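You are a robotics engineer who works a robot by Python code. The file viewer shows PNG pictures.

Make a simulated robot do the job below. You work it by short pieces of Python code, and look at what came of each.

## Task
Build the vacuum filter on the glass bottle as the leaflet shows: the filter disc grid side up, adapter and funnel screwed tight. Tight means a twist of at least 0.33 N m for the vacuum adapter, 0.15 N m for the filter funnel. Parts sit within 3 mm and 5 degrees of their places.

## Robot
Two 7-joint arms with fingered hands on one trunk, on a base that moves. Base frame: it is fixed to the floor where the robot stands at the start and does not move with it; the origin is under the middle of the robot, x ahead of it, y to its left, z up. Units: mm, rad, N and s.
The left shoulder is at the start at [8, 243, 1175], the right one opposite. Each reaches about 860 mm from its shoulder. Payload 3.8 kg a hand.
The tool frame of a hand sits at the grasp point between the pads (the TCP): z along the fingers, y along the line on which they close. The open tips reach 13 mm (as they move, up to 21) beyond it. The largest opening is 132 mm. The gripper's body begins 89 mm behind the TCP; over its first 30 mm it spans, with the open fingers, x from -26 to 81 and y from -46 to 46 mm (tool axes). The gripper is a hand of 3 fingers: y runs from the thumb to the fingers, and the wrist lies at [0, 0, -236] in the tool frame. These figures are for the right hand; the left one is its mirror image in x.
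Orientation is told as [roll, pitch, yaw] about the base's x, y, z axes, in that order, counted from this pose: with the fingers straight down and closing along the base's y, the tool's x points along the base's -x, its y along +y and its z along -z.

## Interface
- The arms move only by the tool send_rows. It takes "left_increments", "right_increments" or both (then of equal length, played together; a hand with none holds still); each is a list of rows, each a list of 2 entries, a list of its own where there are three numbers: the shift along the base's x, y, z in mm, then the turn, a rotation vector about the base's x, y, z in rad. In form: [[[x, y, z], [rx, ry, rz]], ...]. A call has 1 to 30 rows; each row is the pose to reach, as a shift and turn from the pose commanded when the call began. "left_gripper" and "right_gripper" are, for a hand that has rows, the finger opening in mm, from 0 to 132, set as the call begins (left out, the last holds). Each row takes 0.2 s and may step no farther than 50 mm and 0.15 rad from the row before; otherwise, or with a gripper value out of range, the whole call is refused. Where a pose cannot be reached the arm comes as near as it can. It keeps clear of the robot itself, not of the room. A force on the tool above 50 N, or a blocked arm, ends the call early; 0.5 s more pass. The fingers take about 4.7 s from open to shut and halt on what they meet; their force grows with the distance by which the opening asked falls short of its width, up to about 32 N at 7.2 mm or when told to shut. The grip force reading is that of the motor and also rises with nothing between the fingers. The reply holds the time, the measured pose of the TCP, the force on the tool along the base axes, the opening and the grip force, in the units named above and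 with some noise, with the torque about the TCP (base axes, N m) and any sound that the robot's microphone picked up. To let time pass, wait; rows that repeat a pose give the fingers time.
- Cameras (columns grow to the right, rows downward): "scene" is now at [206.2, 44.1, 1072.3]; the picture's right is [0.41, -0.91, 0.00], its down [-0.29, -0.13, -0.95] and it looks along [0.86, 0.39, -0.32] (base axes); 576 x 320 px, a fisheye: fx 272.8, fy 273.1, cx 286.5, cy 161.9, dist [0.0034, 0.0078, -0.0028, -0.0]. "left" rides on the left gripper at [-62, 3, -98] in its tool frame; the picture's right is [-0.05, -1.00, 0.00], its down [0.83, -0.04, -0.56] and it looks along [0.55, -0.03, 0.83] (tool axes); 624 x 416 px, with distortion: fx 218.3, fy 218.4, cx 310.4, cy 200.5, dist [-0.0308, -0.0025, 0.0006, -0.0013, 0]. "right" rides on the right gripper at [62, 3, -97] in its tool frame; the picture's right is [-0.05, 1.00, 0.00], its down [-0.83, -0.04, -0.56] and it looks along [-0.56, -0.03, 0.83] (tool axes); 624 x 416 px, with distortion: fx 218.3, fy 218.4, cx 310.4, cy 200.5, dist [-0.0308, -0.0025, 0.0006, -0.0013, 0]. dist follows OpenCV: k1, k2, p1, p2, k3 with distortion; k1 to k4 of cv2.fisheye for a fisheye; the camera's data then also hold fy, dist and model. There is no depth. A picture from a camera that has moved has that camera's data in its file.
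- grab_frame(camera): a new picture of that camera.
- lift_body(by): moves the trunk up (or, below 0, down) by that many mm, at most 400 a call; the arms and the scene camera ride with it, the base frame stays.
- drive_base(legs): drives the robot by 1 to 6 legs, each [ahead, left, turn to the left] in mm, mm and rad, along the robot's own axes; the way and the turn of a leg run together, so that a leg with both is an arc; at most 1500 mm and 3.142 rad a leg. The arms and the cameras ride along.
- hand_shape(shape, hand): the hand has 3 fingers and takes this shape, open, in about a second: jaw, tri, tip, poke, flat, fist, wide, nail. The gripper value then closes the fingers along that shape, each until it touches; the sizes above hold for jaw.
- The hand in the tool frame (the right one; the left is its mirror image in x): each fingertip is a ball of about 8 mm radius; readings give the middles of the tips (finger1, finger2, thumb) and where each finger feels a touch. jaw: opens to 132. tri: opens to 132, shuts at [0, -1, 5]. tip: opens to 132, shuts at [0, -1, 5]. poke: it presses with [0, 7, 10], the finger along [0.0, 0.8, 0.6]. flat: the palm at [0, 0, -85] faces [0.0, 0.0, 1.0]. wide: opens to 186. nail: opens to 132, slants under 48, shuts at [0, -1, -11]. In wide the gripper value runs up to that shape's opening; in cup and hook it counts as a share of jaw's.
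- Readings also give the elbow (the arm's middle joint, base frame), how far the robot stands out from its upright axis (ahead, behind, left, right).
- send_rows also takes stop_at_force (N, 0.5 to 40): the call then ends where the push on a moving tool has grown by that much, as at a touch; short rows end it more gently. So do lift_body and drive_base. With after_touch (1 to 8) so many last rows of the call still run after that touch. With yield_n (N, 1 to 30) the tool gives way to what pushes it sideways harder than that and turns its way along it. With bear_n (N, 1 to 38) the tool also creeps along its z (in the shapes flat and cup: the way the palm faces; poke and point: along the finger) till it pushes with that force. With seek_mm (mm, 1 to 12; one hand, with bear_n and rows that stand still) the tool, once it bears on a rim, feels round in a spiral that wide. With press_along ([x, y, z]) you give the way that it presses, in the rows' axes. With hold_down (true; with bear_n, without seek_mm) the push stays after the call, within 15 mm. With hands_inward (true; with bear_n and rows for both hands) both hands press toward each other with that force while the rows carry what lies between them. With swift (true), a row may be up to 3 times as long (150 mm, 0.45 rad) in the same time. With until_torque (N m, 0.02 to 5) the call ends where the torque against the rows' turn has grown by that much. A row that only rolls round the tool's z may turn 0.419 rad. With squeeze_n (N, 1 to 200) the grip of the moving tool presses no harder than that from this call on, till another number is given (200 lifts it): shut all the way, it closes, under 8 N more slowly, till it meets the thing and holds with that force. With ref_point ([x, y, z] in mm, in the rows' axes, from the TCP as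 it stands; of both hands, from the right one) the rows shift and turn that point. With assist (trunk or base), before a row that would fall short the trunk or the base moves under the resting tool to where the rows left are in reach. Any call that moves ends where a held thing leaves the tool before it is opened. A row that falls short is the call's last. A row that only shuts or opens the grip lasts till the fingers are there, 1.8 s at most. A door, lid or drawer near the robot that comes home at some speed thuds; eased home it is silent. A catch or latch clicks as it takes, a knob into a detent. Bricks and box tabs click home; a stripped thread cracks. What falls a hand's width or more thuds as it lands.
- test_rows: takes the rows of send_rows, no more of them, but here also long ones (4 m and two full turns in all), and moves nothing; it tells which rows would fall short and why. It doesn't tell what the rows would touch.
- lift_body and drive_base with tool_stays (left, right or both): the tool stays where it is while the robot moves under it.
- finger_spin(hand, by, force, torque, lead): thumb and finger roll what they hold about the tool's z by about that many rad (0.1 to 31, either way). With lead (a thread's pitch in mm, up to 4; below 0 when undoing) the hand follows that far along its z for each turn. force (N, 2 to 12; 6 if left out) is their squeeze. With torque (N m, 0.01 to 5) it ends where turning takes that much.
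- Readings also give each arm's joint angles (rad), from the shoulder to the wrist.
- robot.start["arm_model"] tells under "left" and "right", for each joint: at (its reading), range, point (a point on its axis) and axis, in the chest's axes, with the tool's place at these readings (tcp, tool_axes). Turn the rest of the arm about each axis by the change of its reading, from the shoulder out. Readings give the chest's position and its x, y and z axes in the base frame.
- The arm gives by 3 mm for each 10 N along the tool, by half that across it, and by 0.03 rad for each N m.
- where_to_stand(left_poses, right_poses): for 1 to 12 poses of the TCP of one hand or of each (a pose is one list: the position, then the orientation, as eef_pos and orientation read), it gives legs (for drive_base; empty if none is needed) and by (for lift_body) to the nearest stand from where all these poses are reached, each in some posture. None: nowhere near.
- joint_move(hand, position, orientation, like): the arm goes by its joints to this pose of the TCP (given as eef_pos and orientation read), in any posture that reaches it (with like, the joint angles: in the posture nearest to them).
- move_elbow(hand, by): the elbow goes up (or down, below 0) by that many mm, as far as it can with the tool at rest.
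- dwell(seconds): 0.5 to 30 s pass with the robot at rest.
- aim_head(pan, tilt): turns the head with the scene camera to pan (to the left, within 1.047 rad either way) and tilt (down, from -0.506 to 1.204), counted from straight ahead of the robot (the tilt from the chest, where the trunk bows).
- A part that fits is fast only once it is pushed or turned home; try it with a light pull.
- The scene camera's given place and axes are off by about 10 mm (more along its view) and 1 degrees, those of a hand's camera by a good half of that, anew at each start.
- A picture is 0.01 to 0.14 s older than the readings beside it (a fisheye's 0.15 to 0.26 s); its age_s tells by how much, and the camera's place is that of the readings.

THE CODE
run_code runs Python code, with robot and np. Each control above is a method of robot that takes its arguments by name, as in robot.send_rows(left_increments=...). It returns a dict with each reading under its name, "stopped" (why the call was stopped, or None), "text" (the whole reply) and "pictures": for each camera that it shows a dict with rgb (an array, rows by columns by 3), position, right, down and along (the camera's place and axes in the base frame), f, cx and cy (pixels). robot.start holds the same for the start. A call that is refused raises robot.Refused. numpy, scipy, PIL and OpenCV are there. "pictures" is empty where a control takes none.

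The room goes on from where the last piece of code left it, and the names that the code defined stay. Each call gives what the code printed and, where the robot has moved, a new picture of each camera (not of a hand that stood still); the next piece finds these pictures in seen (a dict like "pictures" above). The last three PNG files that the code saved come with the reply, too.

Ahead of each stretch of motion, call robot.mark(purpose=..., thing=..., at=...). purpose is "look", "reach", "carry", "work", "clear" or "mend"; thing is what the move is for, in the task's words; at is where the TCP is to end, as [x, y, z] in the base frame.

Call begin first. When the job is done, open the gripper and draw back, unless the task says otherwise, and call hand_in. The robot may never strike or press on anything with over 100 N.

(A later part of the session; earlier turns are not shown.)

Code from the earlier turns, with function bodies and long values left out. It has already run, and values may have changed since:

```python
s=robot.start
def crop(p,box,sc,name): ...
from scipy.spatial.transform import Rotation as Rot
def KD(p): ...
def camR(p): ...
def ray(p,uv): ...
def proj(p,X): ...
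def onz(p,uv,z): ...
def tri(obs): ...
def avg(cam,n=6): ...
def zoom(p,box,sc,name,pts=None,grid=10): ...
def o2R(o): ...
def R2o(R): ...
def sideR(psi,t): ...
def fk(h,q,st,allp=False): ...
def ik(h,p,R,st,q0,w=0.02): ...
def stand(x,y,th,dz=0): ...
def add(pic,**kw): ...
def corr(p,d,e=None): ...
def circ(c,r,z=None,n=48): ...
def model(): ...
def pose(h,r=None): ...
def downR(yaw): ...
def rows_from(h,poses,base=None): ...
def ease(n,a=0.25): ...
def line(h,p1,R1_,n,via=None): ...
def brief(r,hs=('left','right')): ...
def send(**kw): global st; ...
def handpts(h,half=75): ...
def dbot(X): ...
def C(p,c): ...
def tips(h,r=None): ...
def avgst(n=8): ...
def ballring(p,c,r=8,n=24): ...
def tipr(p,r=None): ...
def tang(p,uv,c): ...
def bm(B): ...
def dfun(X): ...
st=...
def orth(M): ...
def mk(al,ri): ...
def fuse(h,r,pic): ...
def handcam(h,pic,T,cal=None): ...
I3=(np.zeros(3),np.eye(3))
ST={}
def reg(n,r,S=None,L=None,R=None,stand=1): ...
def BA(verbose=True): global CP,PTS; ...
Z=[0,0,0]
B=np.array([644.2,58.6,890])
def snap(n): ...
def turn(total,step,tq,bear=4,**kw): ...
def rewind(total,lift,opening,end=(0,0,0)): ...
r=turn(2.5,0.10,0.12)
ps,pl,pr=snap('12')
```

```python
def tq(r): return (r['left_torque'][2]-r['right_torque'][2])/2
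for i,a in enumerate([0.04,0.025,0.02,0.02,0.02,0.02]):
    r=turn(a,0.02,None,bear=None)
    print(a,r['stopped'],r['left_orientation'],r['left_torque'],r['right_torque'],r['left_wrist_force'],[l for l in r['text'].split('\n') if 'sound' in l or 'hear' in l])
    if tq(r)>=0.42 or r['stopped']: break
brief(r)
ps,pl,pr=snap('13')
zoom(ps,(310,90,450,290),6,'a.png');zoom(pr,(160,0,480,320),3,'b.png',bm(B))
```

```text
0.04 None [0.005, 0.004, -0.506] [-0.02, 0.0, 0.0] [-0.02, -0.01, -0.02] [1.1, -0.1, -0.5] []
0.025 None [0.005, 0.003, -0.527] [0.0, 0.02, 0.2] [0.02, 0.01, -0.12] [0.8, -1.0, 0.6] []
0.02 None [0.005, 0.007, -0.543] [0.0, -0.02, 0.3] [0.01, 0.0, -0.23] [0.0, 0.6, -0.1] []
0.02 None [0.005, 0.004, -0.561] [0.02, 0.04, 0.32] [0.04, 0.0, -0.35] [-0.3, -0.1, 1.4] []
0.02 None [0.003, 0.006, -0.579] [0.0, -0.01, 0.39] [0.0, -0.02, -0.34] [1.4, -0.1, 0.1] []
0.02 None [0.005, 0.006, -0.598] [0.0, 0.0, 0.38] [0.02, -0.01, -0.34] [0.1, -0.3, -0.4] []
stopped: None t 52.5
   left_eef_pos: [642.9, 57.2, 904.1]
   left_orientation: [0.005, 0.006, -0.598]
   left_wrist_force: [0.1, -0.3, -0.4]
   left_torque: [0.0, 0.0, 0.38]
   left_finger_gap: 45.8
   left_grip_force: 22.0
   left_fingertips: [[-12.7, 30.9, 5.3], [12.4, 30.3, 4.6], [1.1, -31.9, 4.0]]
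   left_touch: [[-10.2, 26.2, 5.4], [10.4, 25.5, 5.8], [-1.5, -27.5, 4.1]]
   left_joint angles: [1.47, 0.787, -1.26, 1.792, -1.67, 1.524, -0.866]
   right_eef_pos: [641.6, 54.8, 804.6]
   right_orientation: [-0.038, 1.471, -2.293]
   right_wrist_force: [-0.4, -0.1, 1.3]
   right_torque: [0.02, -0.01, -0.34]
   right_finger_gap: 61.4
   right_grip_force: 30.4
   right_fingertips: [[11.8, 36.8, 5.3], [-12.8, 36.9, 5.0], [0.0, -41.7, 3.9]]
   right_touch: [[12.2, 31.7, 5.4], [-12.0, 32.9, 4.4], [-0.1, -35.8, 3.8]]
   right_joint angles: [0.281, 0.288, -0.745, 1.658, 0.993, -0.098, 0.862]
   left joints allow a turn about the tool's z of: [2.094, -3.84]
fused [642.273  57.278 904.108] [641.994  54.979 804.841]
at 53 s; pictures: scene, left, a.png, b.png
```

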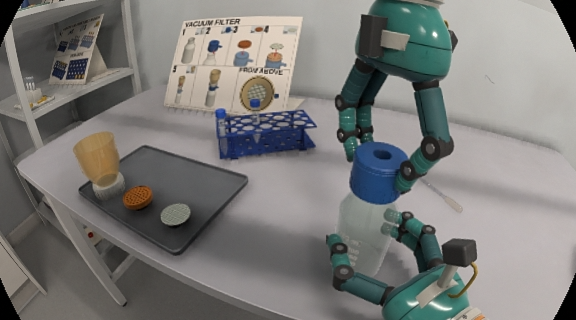

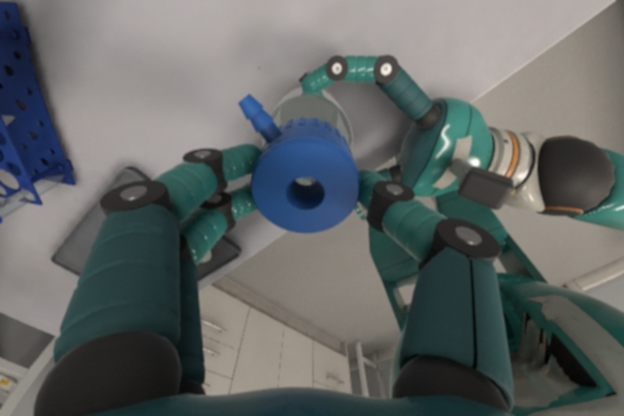

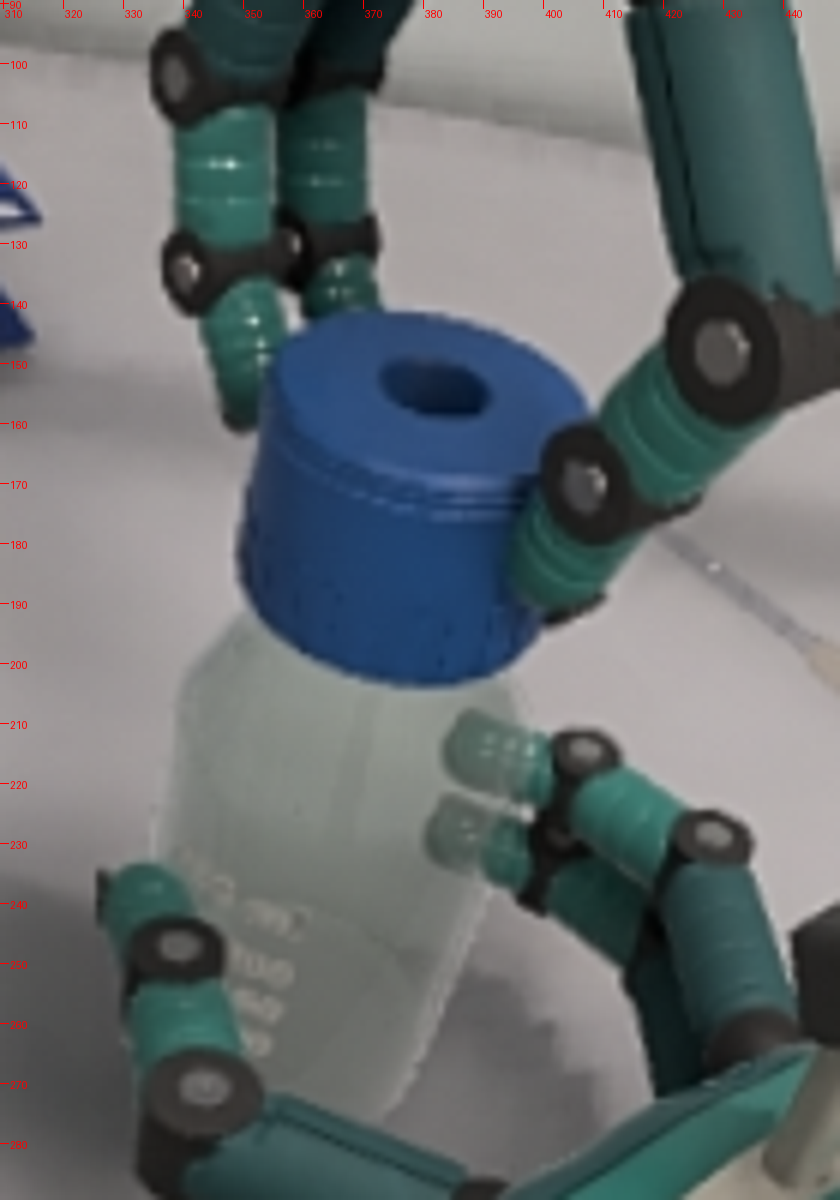

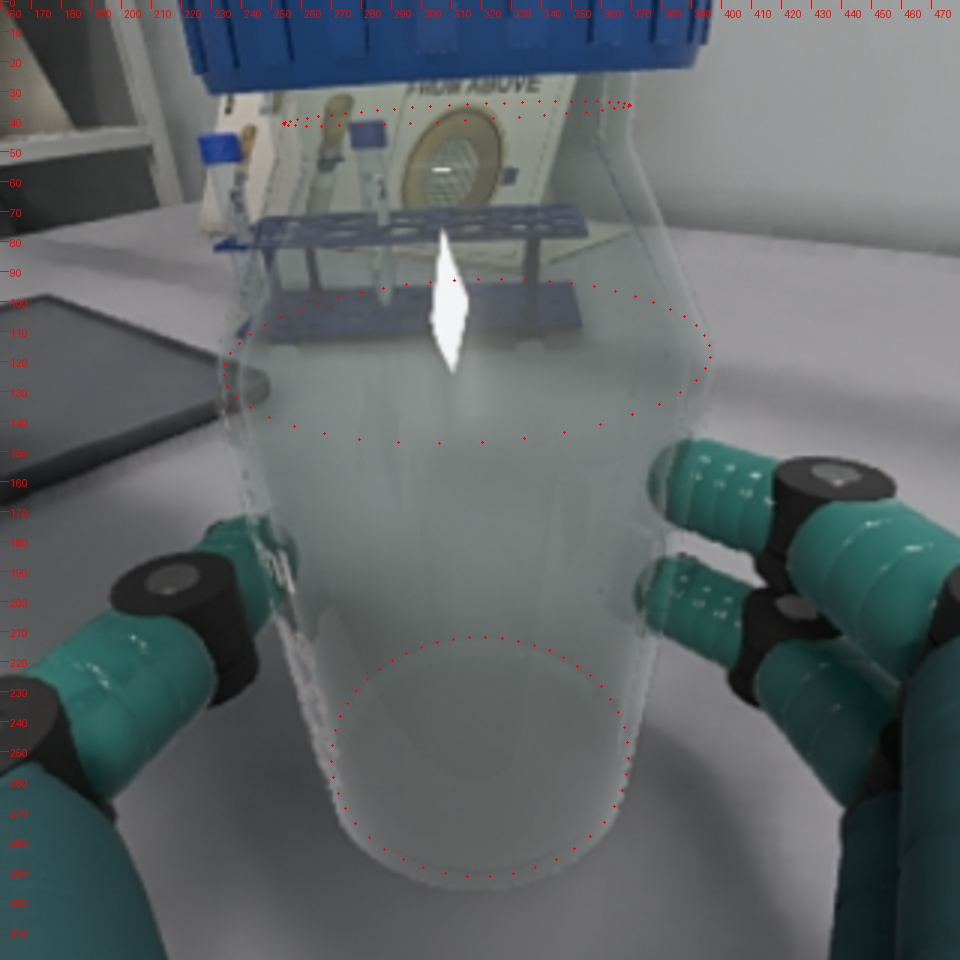

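```python
for i,a in enumerate([0.035,0.03,0.03]):
    r=turn(a,0.02,None,bear=None)
    print(a,r['stopped'],r['left_orientation'],r['left_torque'],r['right_torque'],r['left_wrist_force'],set(r)-set(s))
    if tq(r)>=0.43 or r['stopped']: break
brief(r)
ps,pl,pr=snap('14')
zoom(ps,(310,90,450,290),6,'a.png');zoom(pr,(160,0,480,320),3,'b.png',bm(B))
```

```text
0.035 None [0.004, 0.005, -0.633] [0.01, -0.01, 0.44] [0.0, -0.01, -0.42] [0.3, -0.6, 0.2] {'right_touch', "left joints allow a turn about the tool's z of", 'left_touch'}
stopped: None t 53.2
   left_eef_pos: [642.9, 57.2, 904.2]
   left_orientation: [0.004, 0.005, -0.633]
   left_wrist_force: [0.3, -0.6, 0.2]
   left_torque: [0.01, -0.01, 0.44]
   left_finger_gap: 45.7
   left_grip_force: 21.8
   left_fingertips: [[-12.7, 30.9, 5.3], [12.4, 30.3, 4.6], [1.1, -31.9, 4.0]]
   left_touch: [[-9.5, 26.4, 5.0], [9.9, 24.6, 5.1], [-1.8, -27.5, 3.8]]
   left_joint angles: [1.471, 0.787, -1.262, 1.792, -1.67, 1.524, -0.899]
   right_eef_pos: [641.6, 54.8, 804.6]
   right_orientation: [-0.04, 1.471, -2.294]
   right_wrist_force: [-0.6, 0.9, 2.1]
   right_torque: [0.0, -0.01, -0.42]
   right_finger_gap: 61.4
   right_grip_force: 29.8
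   right_fingertips: [[11.8, 36.8, 5.3], [-12.8, 36.9, 5.0], [0.0, -41.7, 3.9]]
   right_touch: [[11.9, 32.0, 4.7], [-12.6, 32.2, 5.3], [0.2, -35.4, 3.2]]
   right_joint angles: [0.279, 0.286, -0.745, 1.658, 0.991, -0.099, 0.862]
   left joints allow a turn about the tool's z of: [2.094, -4.014]
fused [642.798  57.363 903.924] [641.994  54.982 804.844]
at 53 s; pictures: scene, a.png, b.png
```

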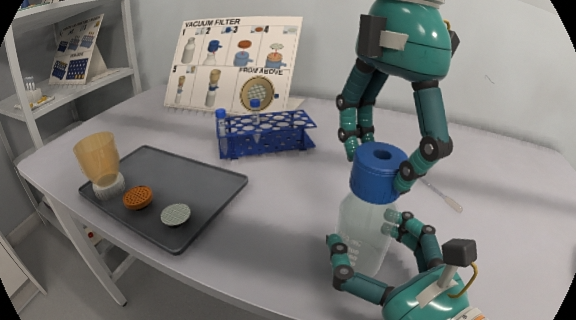

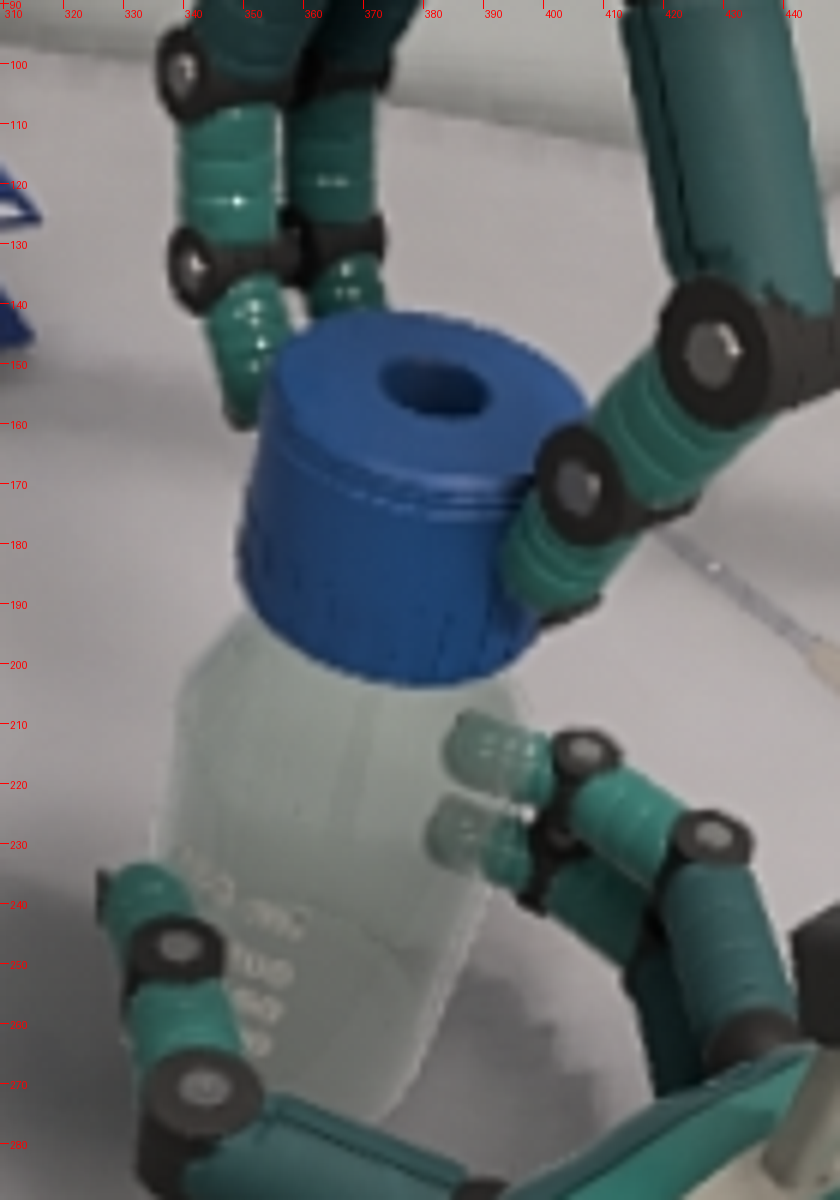

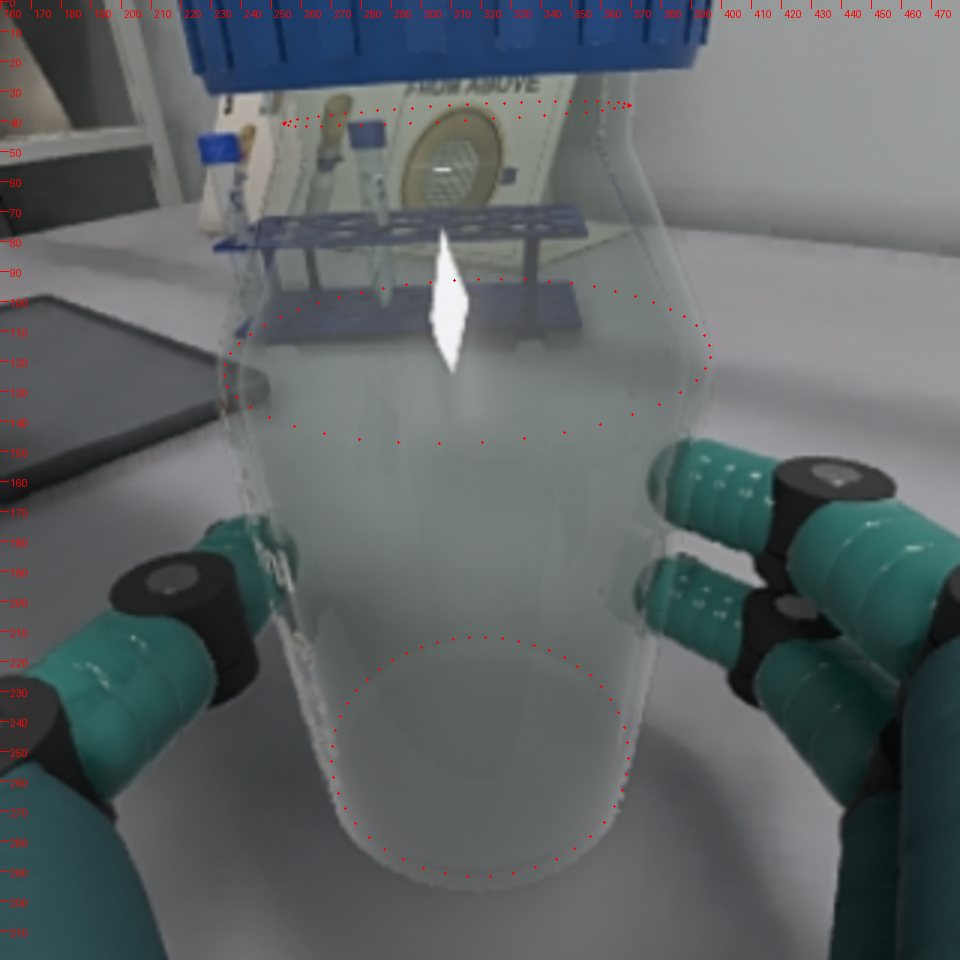

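```python
robot.mark(purpose='clear',thing='vacuum adapter',at=[643,57,930])
r=send(left_increments=[[Z,Z],[[0,0,6],Z],[[0,0,26],Z]],left_gripper=70);brief(r)
ps,pl,pr=snap('15')
SUP=PTS['sup'].copy()
robot.mark(purpose='reach',thing='filter support plate',at=[SUP[0],SUP[1],777])
P=line('left',[SUP[0],SUP[1],812],downR(-1.44),14,via=[[630,110,975],[560,340,930],[SUP[0],SUP[1],900]])
print([round(dfun(handpts('left',45)@R.T+p).min()) for p,R in P])
rows=rows_from('left',P);t=robot.test_rows(left_increments=rows)['text'];print(t)
if t.startswith('every'):
    r=send(left_increments=rows);brief(r,('left',))
    ps,pl,pr=snap('16')
    zoom(pl,(180,0,440,260),4.5,'a.png',model());zoom(ps,(65,125,215,245),8,'b.png',model());zoom(pr,(60,70,200,190),8,'c.png',model())
```

```text
stopped: None t 55.0
   left_eef_pos: [643.7, 56.5, 930.3]
   left_orientation: [0.005, 0.003, -0.644]
   left_wrist_force: [0.5, -0.8, -1.2]
   left_torque: [0.03, -0.01, -0.04]
   left_finger_gap: 69.5
   left_grip_force: 0.0
   left_fingertips: [[-12.0, 43.6, 4.4], [12.0, 42.8, 5.1], [0.4, -43.9, 3.7]]
   left_joint angles: [1.508, 0.801, -1.234, 1.805, -1.627, 1.559, -0.908]
   right_eef_pos: [641.5, 55.0, 804.7]
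   right_orientation: [-0.038, 1.471, -2.283]
   right_wrist_force: [-0.1, -0.1, 0.0]
   right_torque: [0.0, 0.02, -0.05]
   right_finger_gap: 61.4
   right_grip_force: 29.7
   right_fingertips: [[11.8, 36.8, 5.3], [-12.8, 36.9, 5.0], [0.0, -41.7, 3.9]]
   right_touch: [[10.9, 31.7, 4.3], [-12.0, 32.9, 4.6], [0.2, -36.4, 4.0]]
   right_joint angles: [0.295, 0.302, -0.761, 1.656, 1.007, -0.091, 0.867]
   left joints allow a turn about the tool's z of: [2.094, -3.84]
fused [642.688  57.45  929.321] [642.192  54.843 804.629]
[378, 365, 341, 305, 270, 234, 198, 162, 125, 90, 63, 57, 54, 54]
every row is in reach
left fingertips at the last pose, as now bent (base frame): [[592.0, 393.0, 807.0], [589.0, 417.0, 807.0], [504.0, 394.0, 808.0]]
stopped: None t 58.4
   left_eef_pos: [547.1, 399.9, 813.0]
   left_orientation: [-0.005, 0.003, -1.445]
   left_wrist_force: [-0.2, -0.3, -0.2]
   left_torque: [-0.05, -0.04, 0.02]
   left_finger_gap: 69.5
   left_grip_force: 0.0
   left_fingertips: [[-12.0, 43.6, 4.4], [12.0, 42.8, 5.1], [0.4, -43.9, 3.7]]
   left_joint angles: [0.944, 1.641, -1.3, 1.981, -1.672, 1.019, -2.403]
   left joints allow a turn about the tool's z of: [0.524, -5.411]
fused [546.489 400.286 812.147] [642.112  54.954 804.654]
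at 58 s; pictures: scene, left, a.png, b.png, c.png
```

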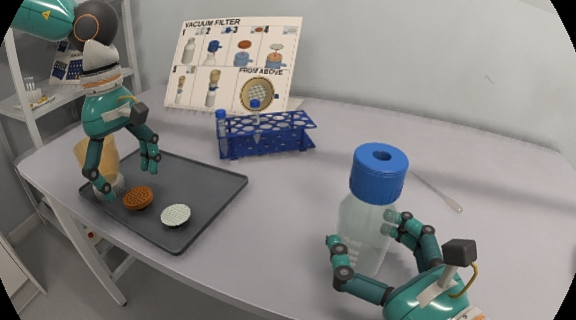

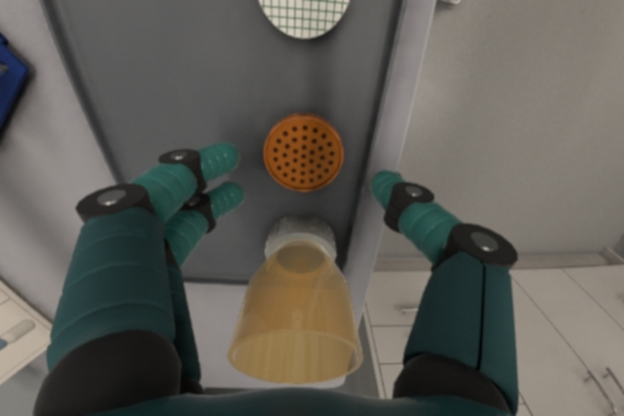

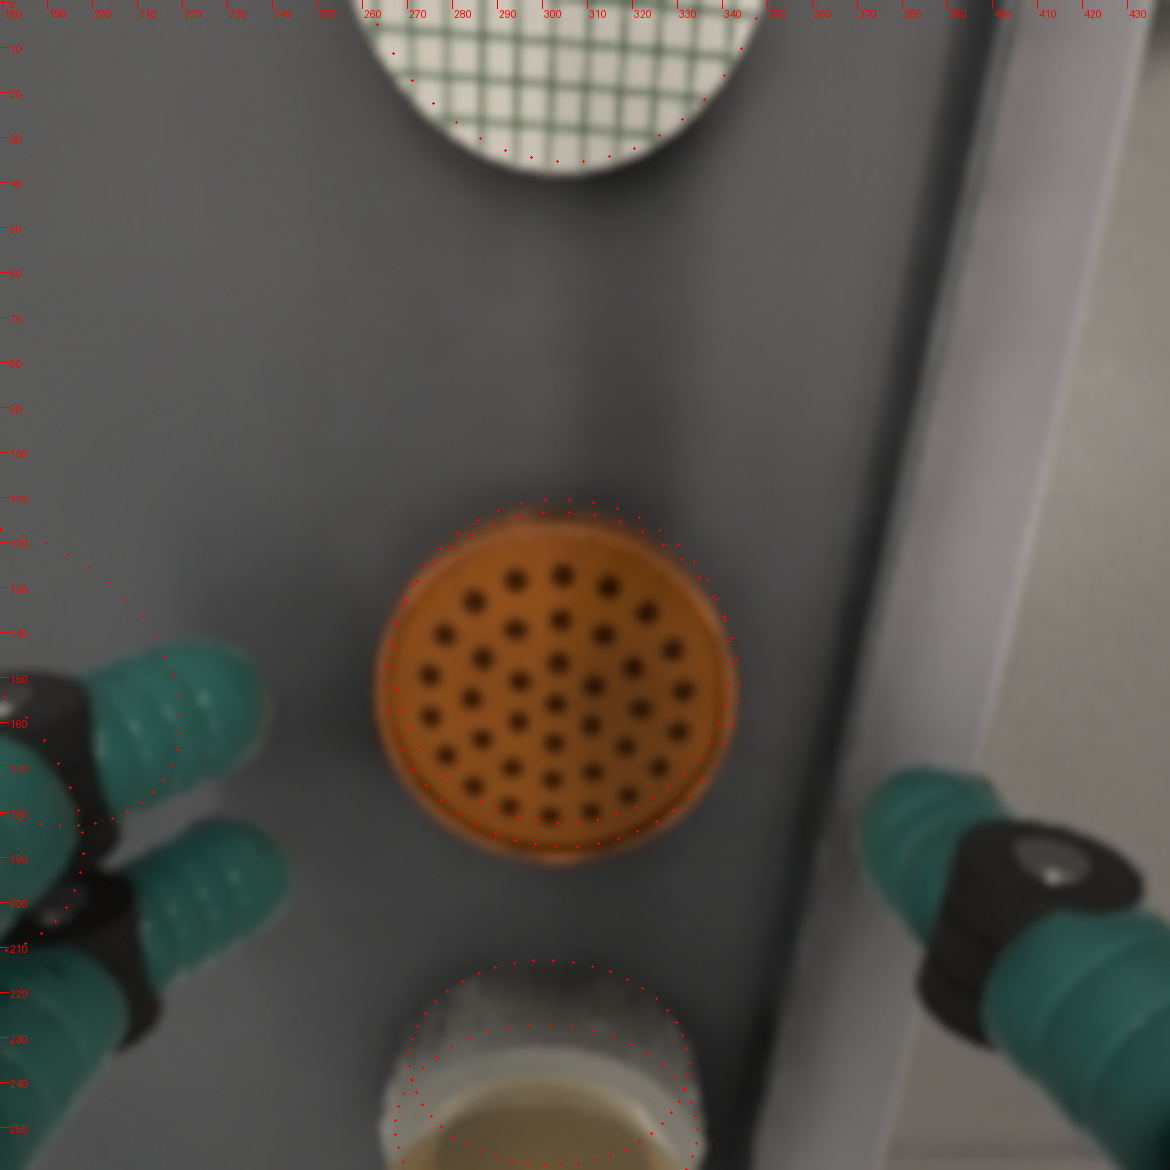

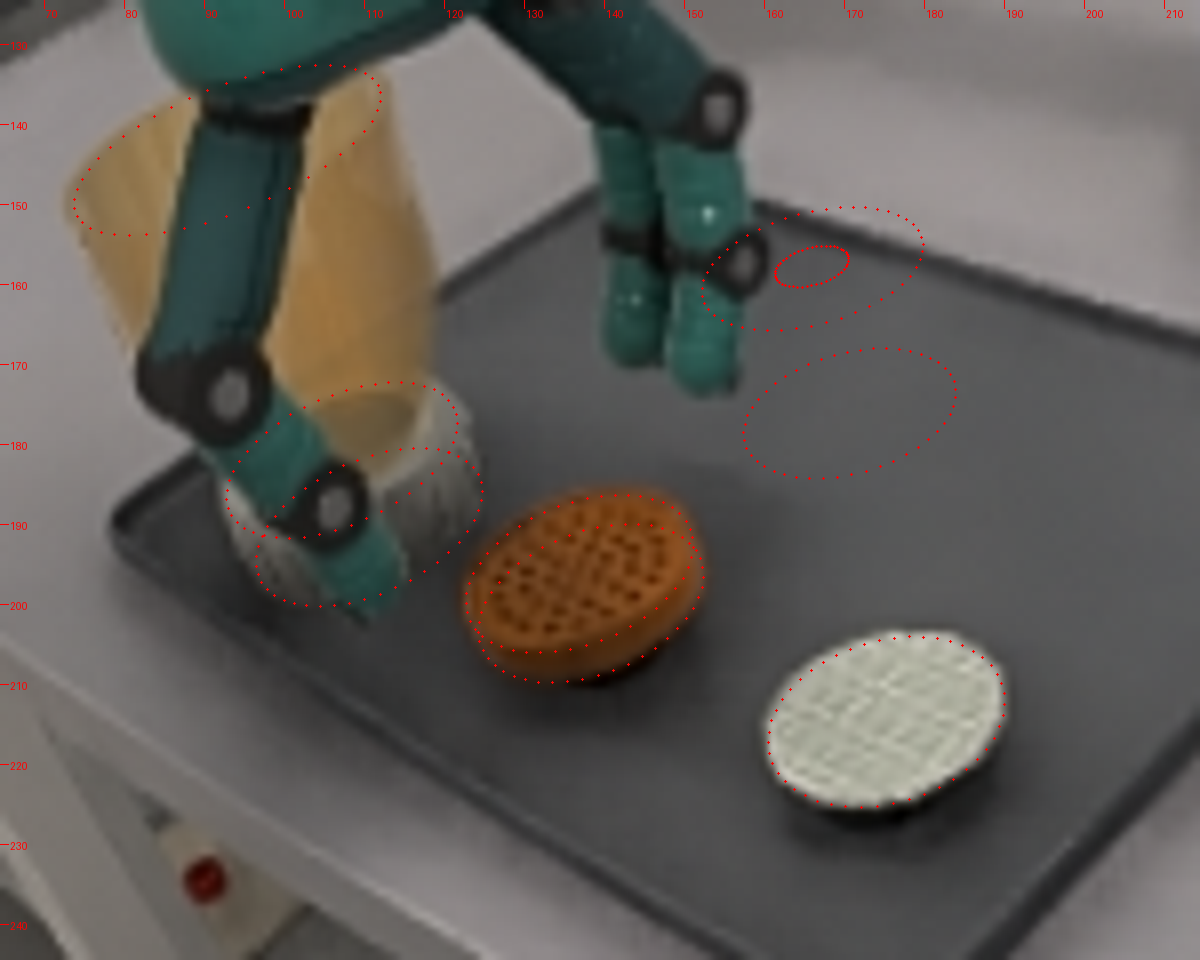

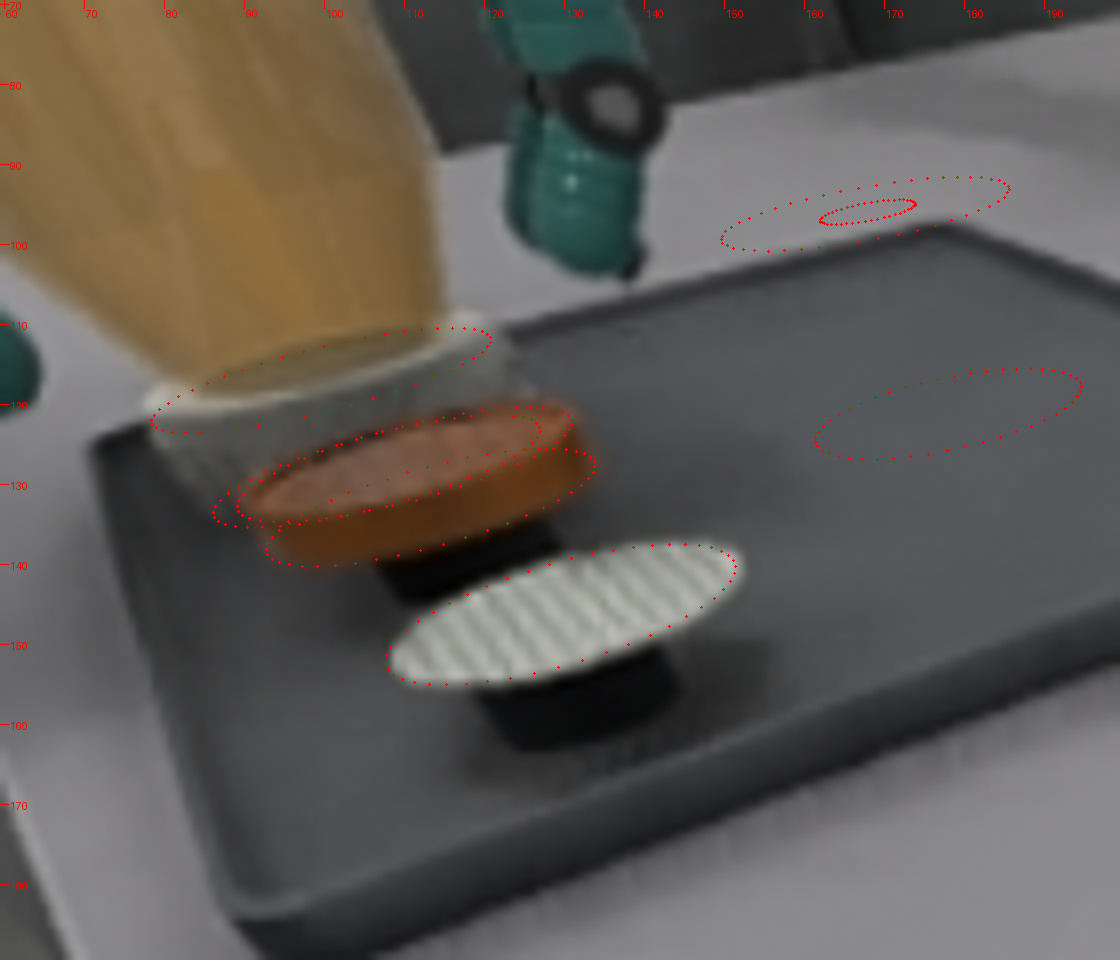

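```python
add('L16',sup=(303.1,155.9))
add('R16',disc=(130.8,145.6),sup=(110.3,127.6,.6))
add('S16',disc=(175.2,214.3),sup=(136.8,195.8,.6))
BA(False)
pl=handcam('left',ST['16']['pics']['L'],I3);t=CP['L16']['position']
h=ST['16']['left'][0][2]-PTS['sup'][2];print(h,onz(pl,(303.1,155.9),h))
PTS['bot']=B
zoom(CP['L16'],(180,0,440,400),3,'a.png',model())
```

```text
cost 30.338877988709285 base [ 0.152  0.603 -0.   ]
scene [-0.374 -0.452  6.471  0.011  0.015 -0.001] [1.315 1.377 0.863 0.003 0.003 0.002]
left [ 1.881  5.259  0.142 -0.005  0.004 -0.002] [0.544 0.515 0.752 0.002 0.003 0.003]
right [-5.458  4.273  0.508 -0.001  0.01  -0.002] [0.474 0.475 0.595 0.002 0.002 0.002]
ad [639.6 422.9 793.4] [0.4 0.4 0.7] 
bot [641.8  58.7 889.3] [1.3 0.6 1.5] 
disc [563.5 311.8 769.7] [0.4 0.5 0.6] 
fun [535.9 495.4 856.1] [0.8 1.1 1. ] 
l2t0 [ 0.2  0.1 -0.1] [0.5 0.5 0.6] 
l2t1 [-0.   0.  -0.3] [0.5 0.4 0.5] 
l2t2 [-0.1 -0.3  0.2] [0.5 0.5 0.5] 
l4t0 [ 0. -0. -0.] [0.5 0.5 0.6] 
l4t1 [-0.  -0.1  0.1] [0.5 0.5 0.6] 
l4t2 [-0.2 -0.1  0.1] [0.5 0.5 0.6] 
pb [815.8 -83.8 757.4] [2.4 1.1 1.8] 
pt [900.1  31.3 754.5] [3.8 1.1 2.1] 
r2t0 [-0.4  0.1 -0.3] [0.5 0.5 0.5] 
r2t1 [ 0.2 -0.3  0.1] [0.5 0.5 0.5] 
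r2t2 [ 0.4 -0.   0.3] [0.5 0.4 0.5] 
r4t0 [-0.5  0.1 -0.2] [0.5 0.5 0.6] 
r4t1 [-0.   0.5 -0.3] [0.5 0.5 0.6] 
r4t2 [0.1 0.3 0.2] [0.5 0.5 0.6] 
sup [549.  398.8 774.8] [0.4 0.5 0.7] 
tfl [674.  572.8 761.6] [1.1 1.9 2.1] 
tfr [709.2 286.1 759.4] [1.4 1.4 1.3] 
tnl [484.7 551.8 760. ] [1.3 3.5 2. ] 
tnr [518.3 262.4 756.6] [0.8 1.1 1.3] 
37.35435751271302 [-1.317  2.822 37.354]
at 58 s; pictures: a.png
```

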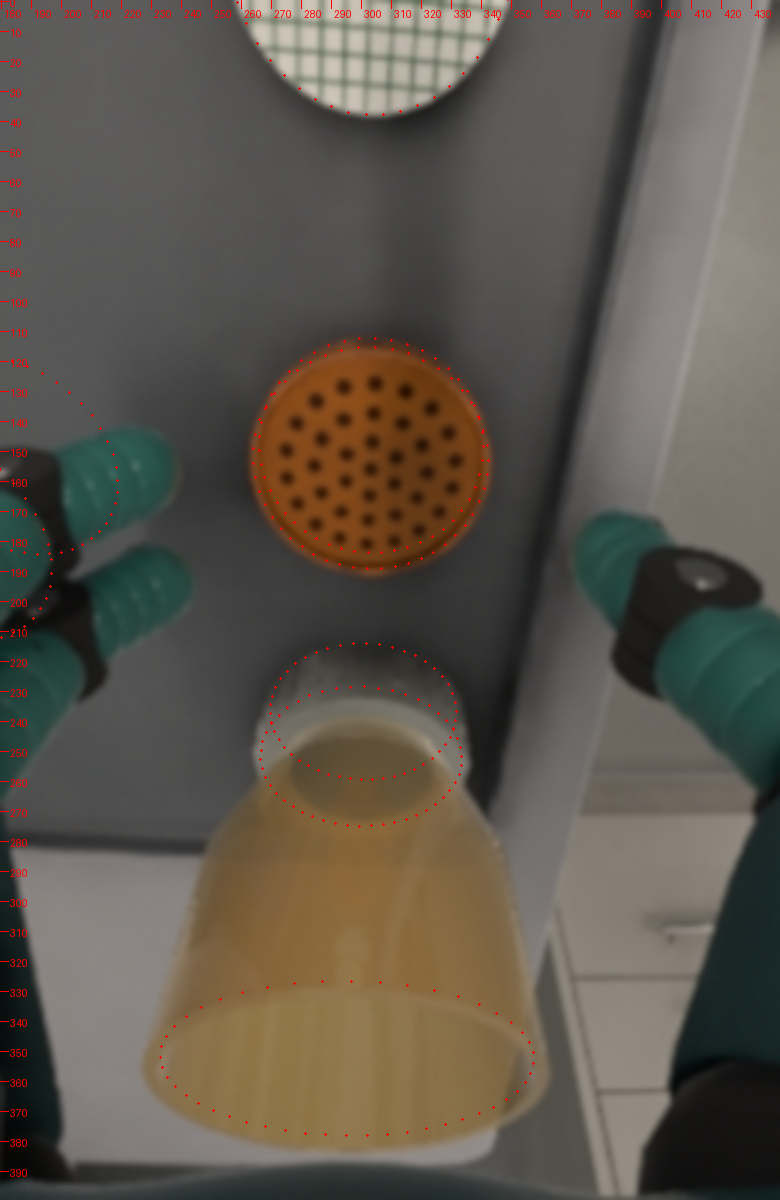

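```python
def toolmove(d,n,level=True,**kw):
    t,R=pose('left');w=R@np.array(d,float);o=st['left_orientation']
    v=Rot.from_matrix(downR(o[2])@R.T).as_rotvec()*(0.7 if level else 0)
    return send(left_increments=[[(w*k).tolist(),(v*k).tolist()] for k in ease(n)],**kw)
r=toolmove([-1.3,2.3,35.0],4,left_gripper=62);brief(r,('left',))
ps,pl,pr=snap('17')
LT=lambda n: handcam('left',ST[n]['pics']['L'],I3)
zoom(LT('17'),(200,90,420,260),5,'a.png',np.vstack([circ([0,0,1.3],26),[0,0,2.3]]));zoom(pr,(50,70,200,190),8,'c.png',np.vstack([model(),tipr(pr)]))
```

```text
stopped: None t 59.6
   left_eef_pos: [550.1, 398.8, 776.3]
   left_orientation: [-0.005, 0.001, -1.445]
   left_wrist_force: [-0.2, 0.1, -0.1]
   left_torque: [0.01, 0.0, 0.02]
   left_finger_gap: 61.1
   left_grip_force: 0.0
   left_fingertips: [[-11.9, 38.1, 4.8], [11.1, 38.2, 4.8], [-0.2, -39.5, 4.1]]
   left_joint angles: [0.901, 1.566, -1.319, 1.918, -1.731, 0.974, -2.391]
   left joints allow a turn about the tool's z of: [0.524, -5.411]
fused [549.167 398.822 775.629] [642.084  54.997 804.678]
at 60 s; pictures: scene, left, a.png, c.png
```

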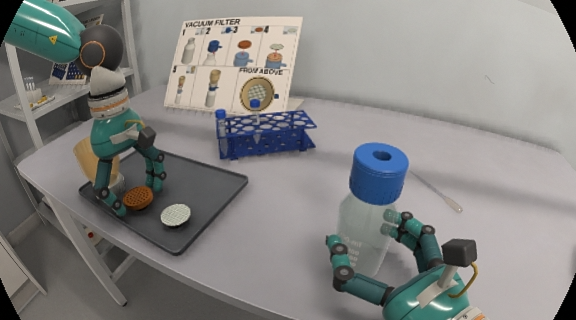

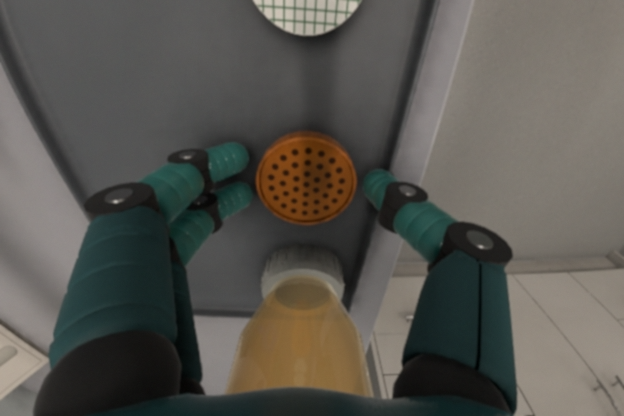

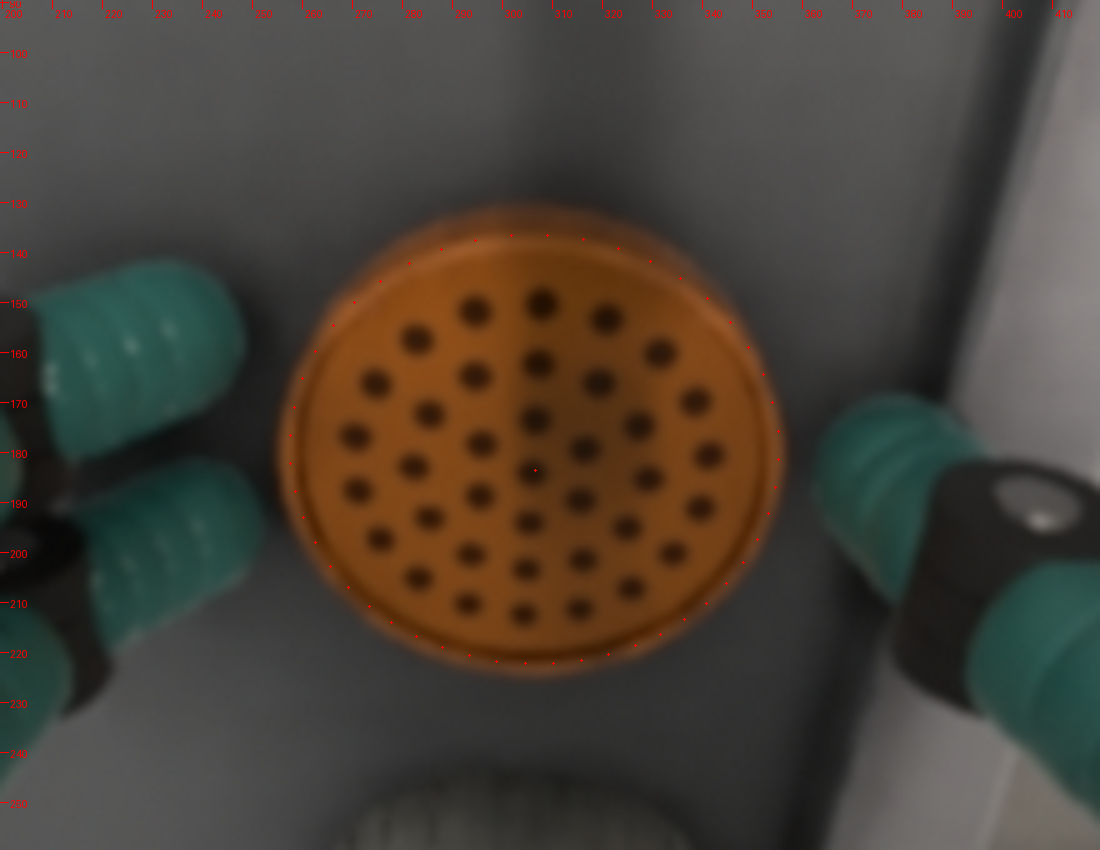

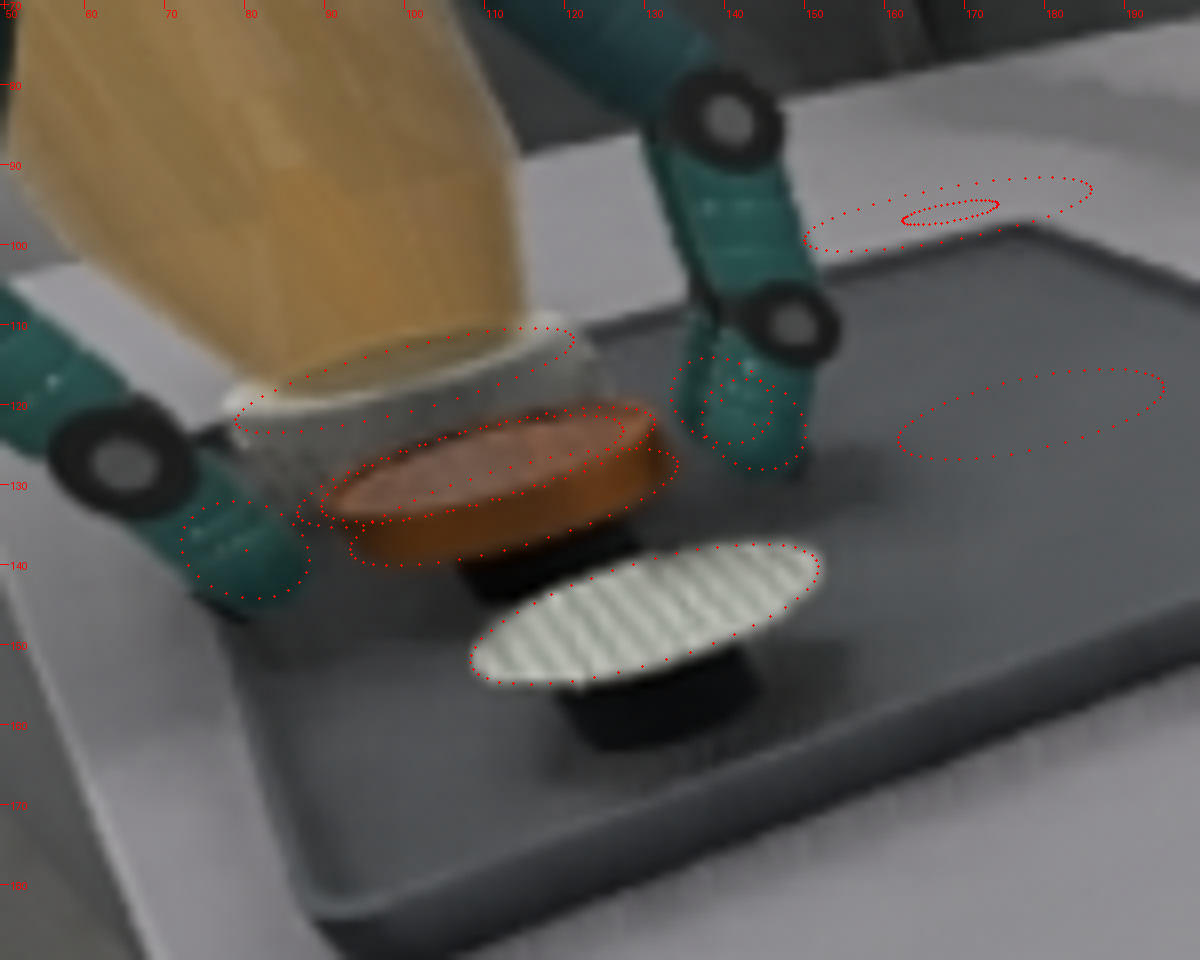

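```python
r=send(left_increments=[[[0,0,0.6],Z]]*3,left_gripper=0,squeeze_n=8);brief(r,('left',))
if r['left_grip_force']>5 and 42<r['left_finger_gap']<54:
    robot.mark(purpose='carry',thing='filter support plate',at=[642.5,57.6,921])
    r=send(left_increments=[[[0,0,z],Z] for z in (4,12,24,36)]);brief(r,('left',))
ps,pl,pr=snap('18')
zoom(LT('18'),(200,90,420,260),5,'a.png',np.vstack([circ([0,0,1.3],26),[0,0,2.3]]));zoom(pr,(40,60,190,180),8,'c.png');zoom(ps,(65,125,215,245),8,'b.png')
```

```text
stopped: None t 61.1
   left_eef_pos: [550.2, 398.9, 776.5]
   left_orientation: [-0.005, 0.003, -1.445]
   left_wrist_force: [1.0, -0.3, -0.6]
   left_mean force: [-0.45, -0.25, 0.0]
   left_torque: [0.01, 0.0, -0.02]
   left_finger_gap: 45.4
   left_grip_force: 8.0
   left_fingertips: [[-11.4, 29.7, 5.4], [12.0, 29.6, 5.0], [-0.3, -31.6, 3.8]]
   left_touch: [[-10.4, 23.7, 4.8], [9.7, 24.2, 5.4], [0.4, -24.9, 3.7]]
   left_joint angles: [0.901, 1.566, -1.319, 1.918, -1.731, 0.974, -2.389]
   left joints allow a turn about the tool's z of: [0.524, -5.411]
stopped: None t 62.3
   left_eef_pos: [549.3, 399.0, 813.0]
   left_orientation: [-0.005, 0.003, -1.445]
   left_wrist_force: [0.3, 0.5, 0.4]
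   left_torque: [0.03, 0.01, 0.02]
   left_finger_gap: 44.8
   left_grip_force: 8.3
   left_fingertips: [[-11.4, 29.7, 5.4], [12.0, 29.6, 5.0], [-0.3, -31.6, 3.8]]
   left_touch: [[-10.1, 23.2, 5.4], [10.0, 24.2, 5.1], [-0.4, -26.2, 3.9]]
   left_joint angles: [0.937, 1.637, -1.281, 1.977, -1.67, 1.03, -2.405]
   left joints allow a turn about the tool's z of: [0.524, -5.411]
fused [548.799 399.401 813.193] [642.134  54.937 804.604]
at 62 s; pictures: scene, left, a.png, c.png, b.png
```

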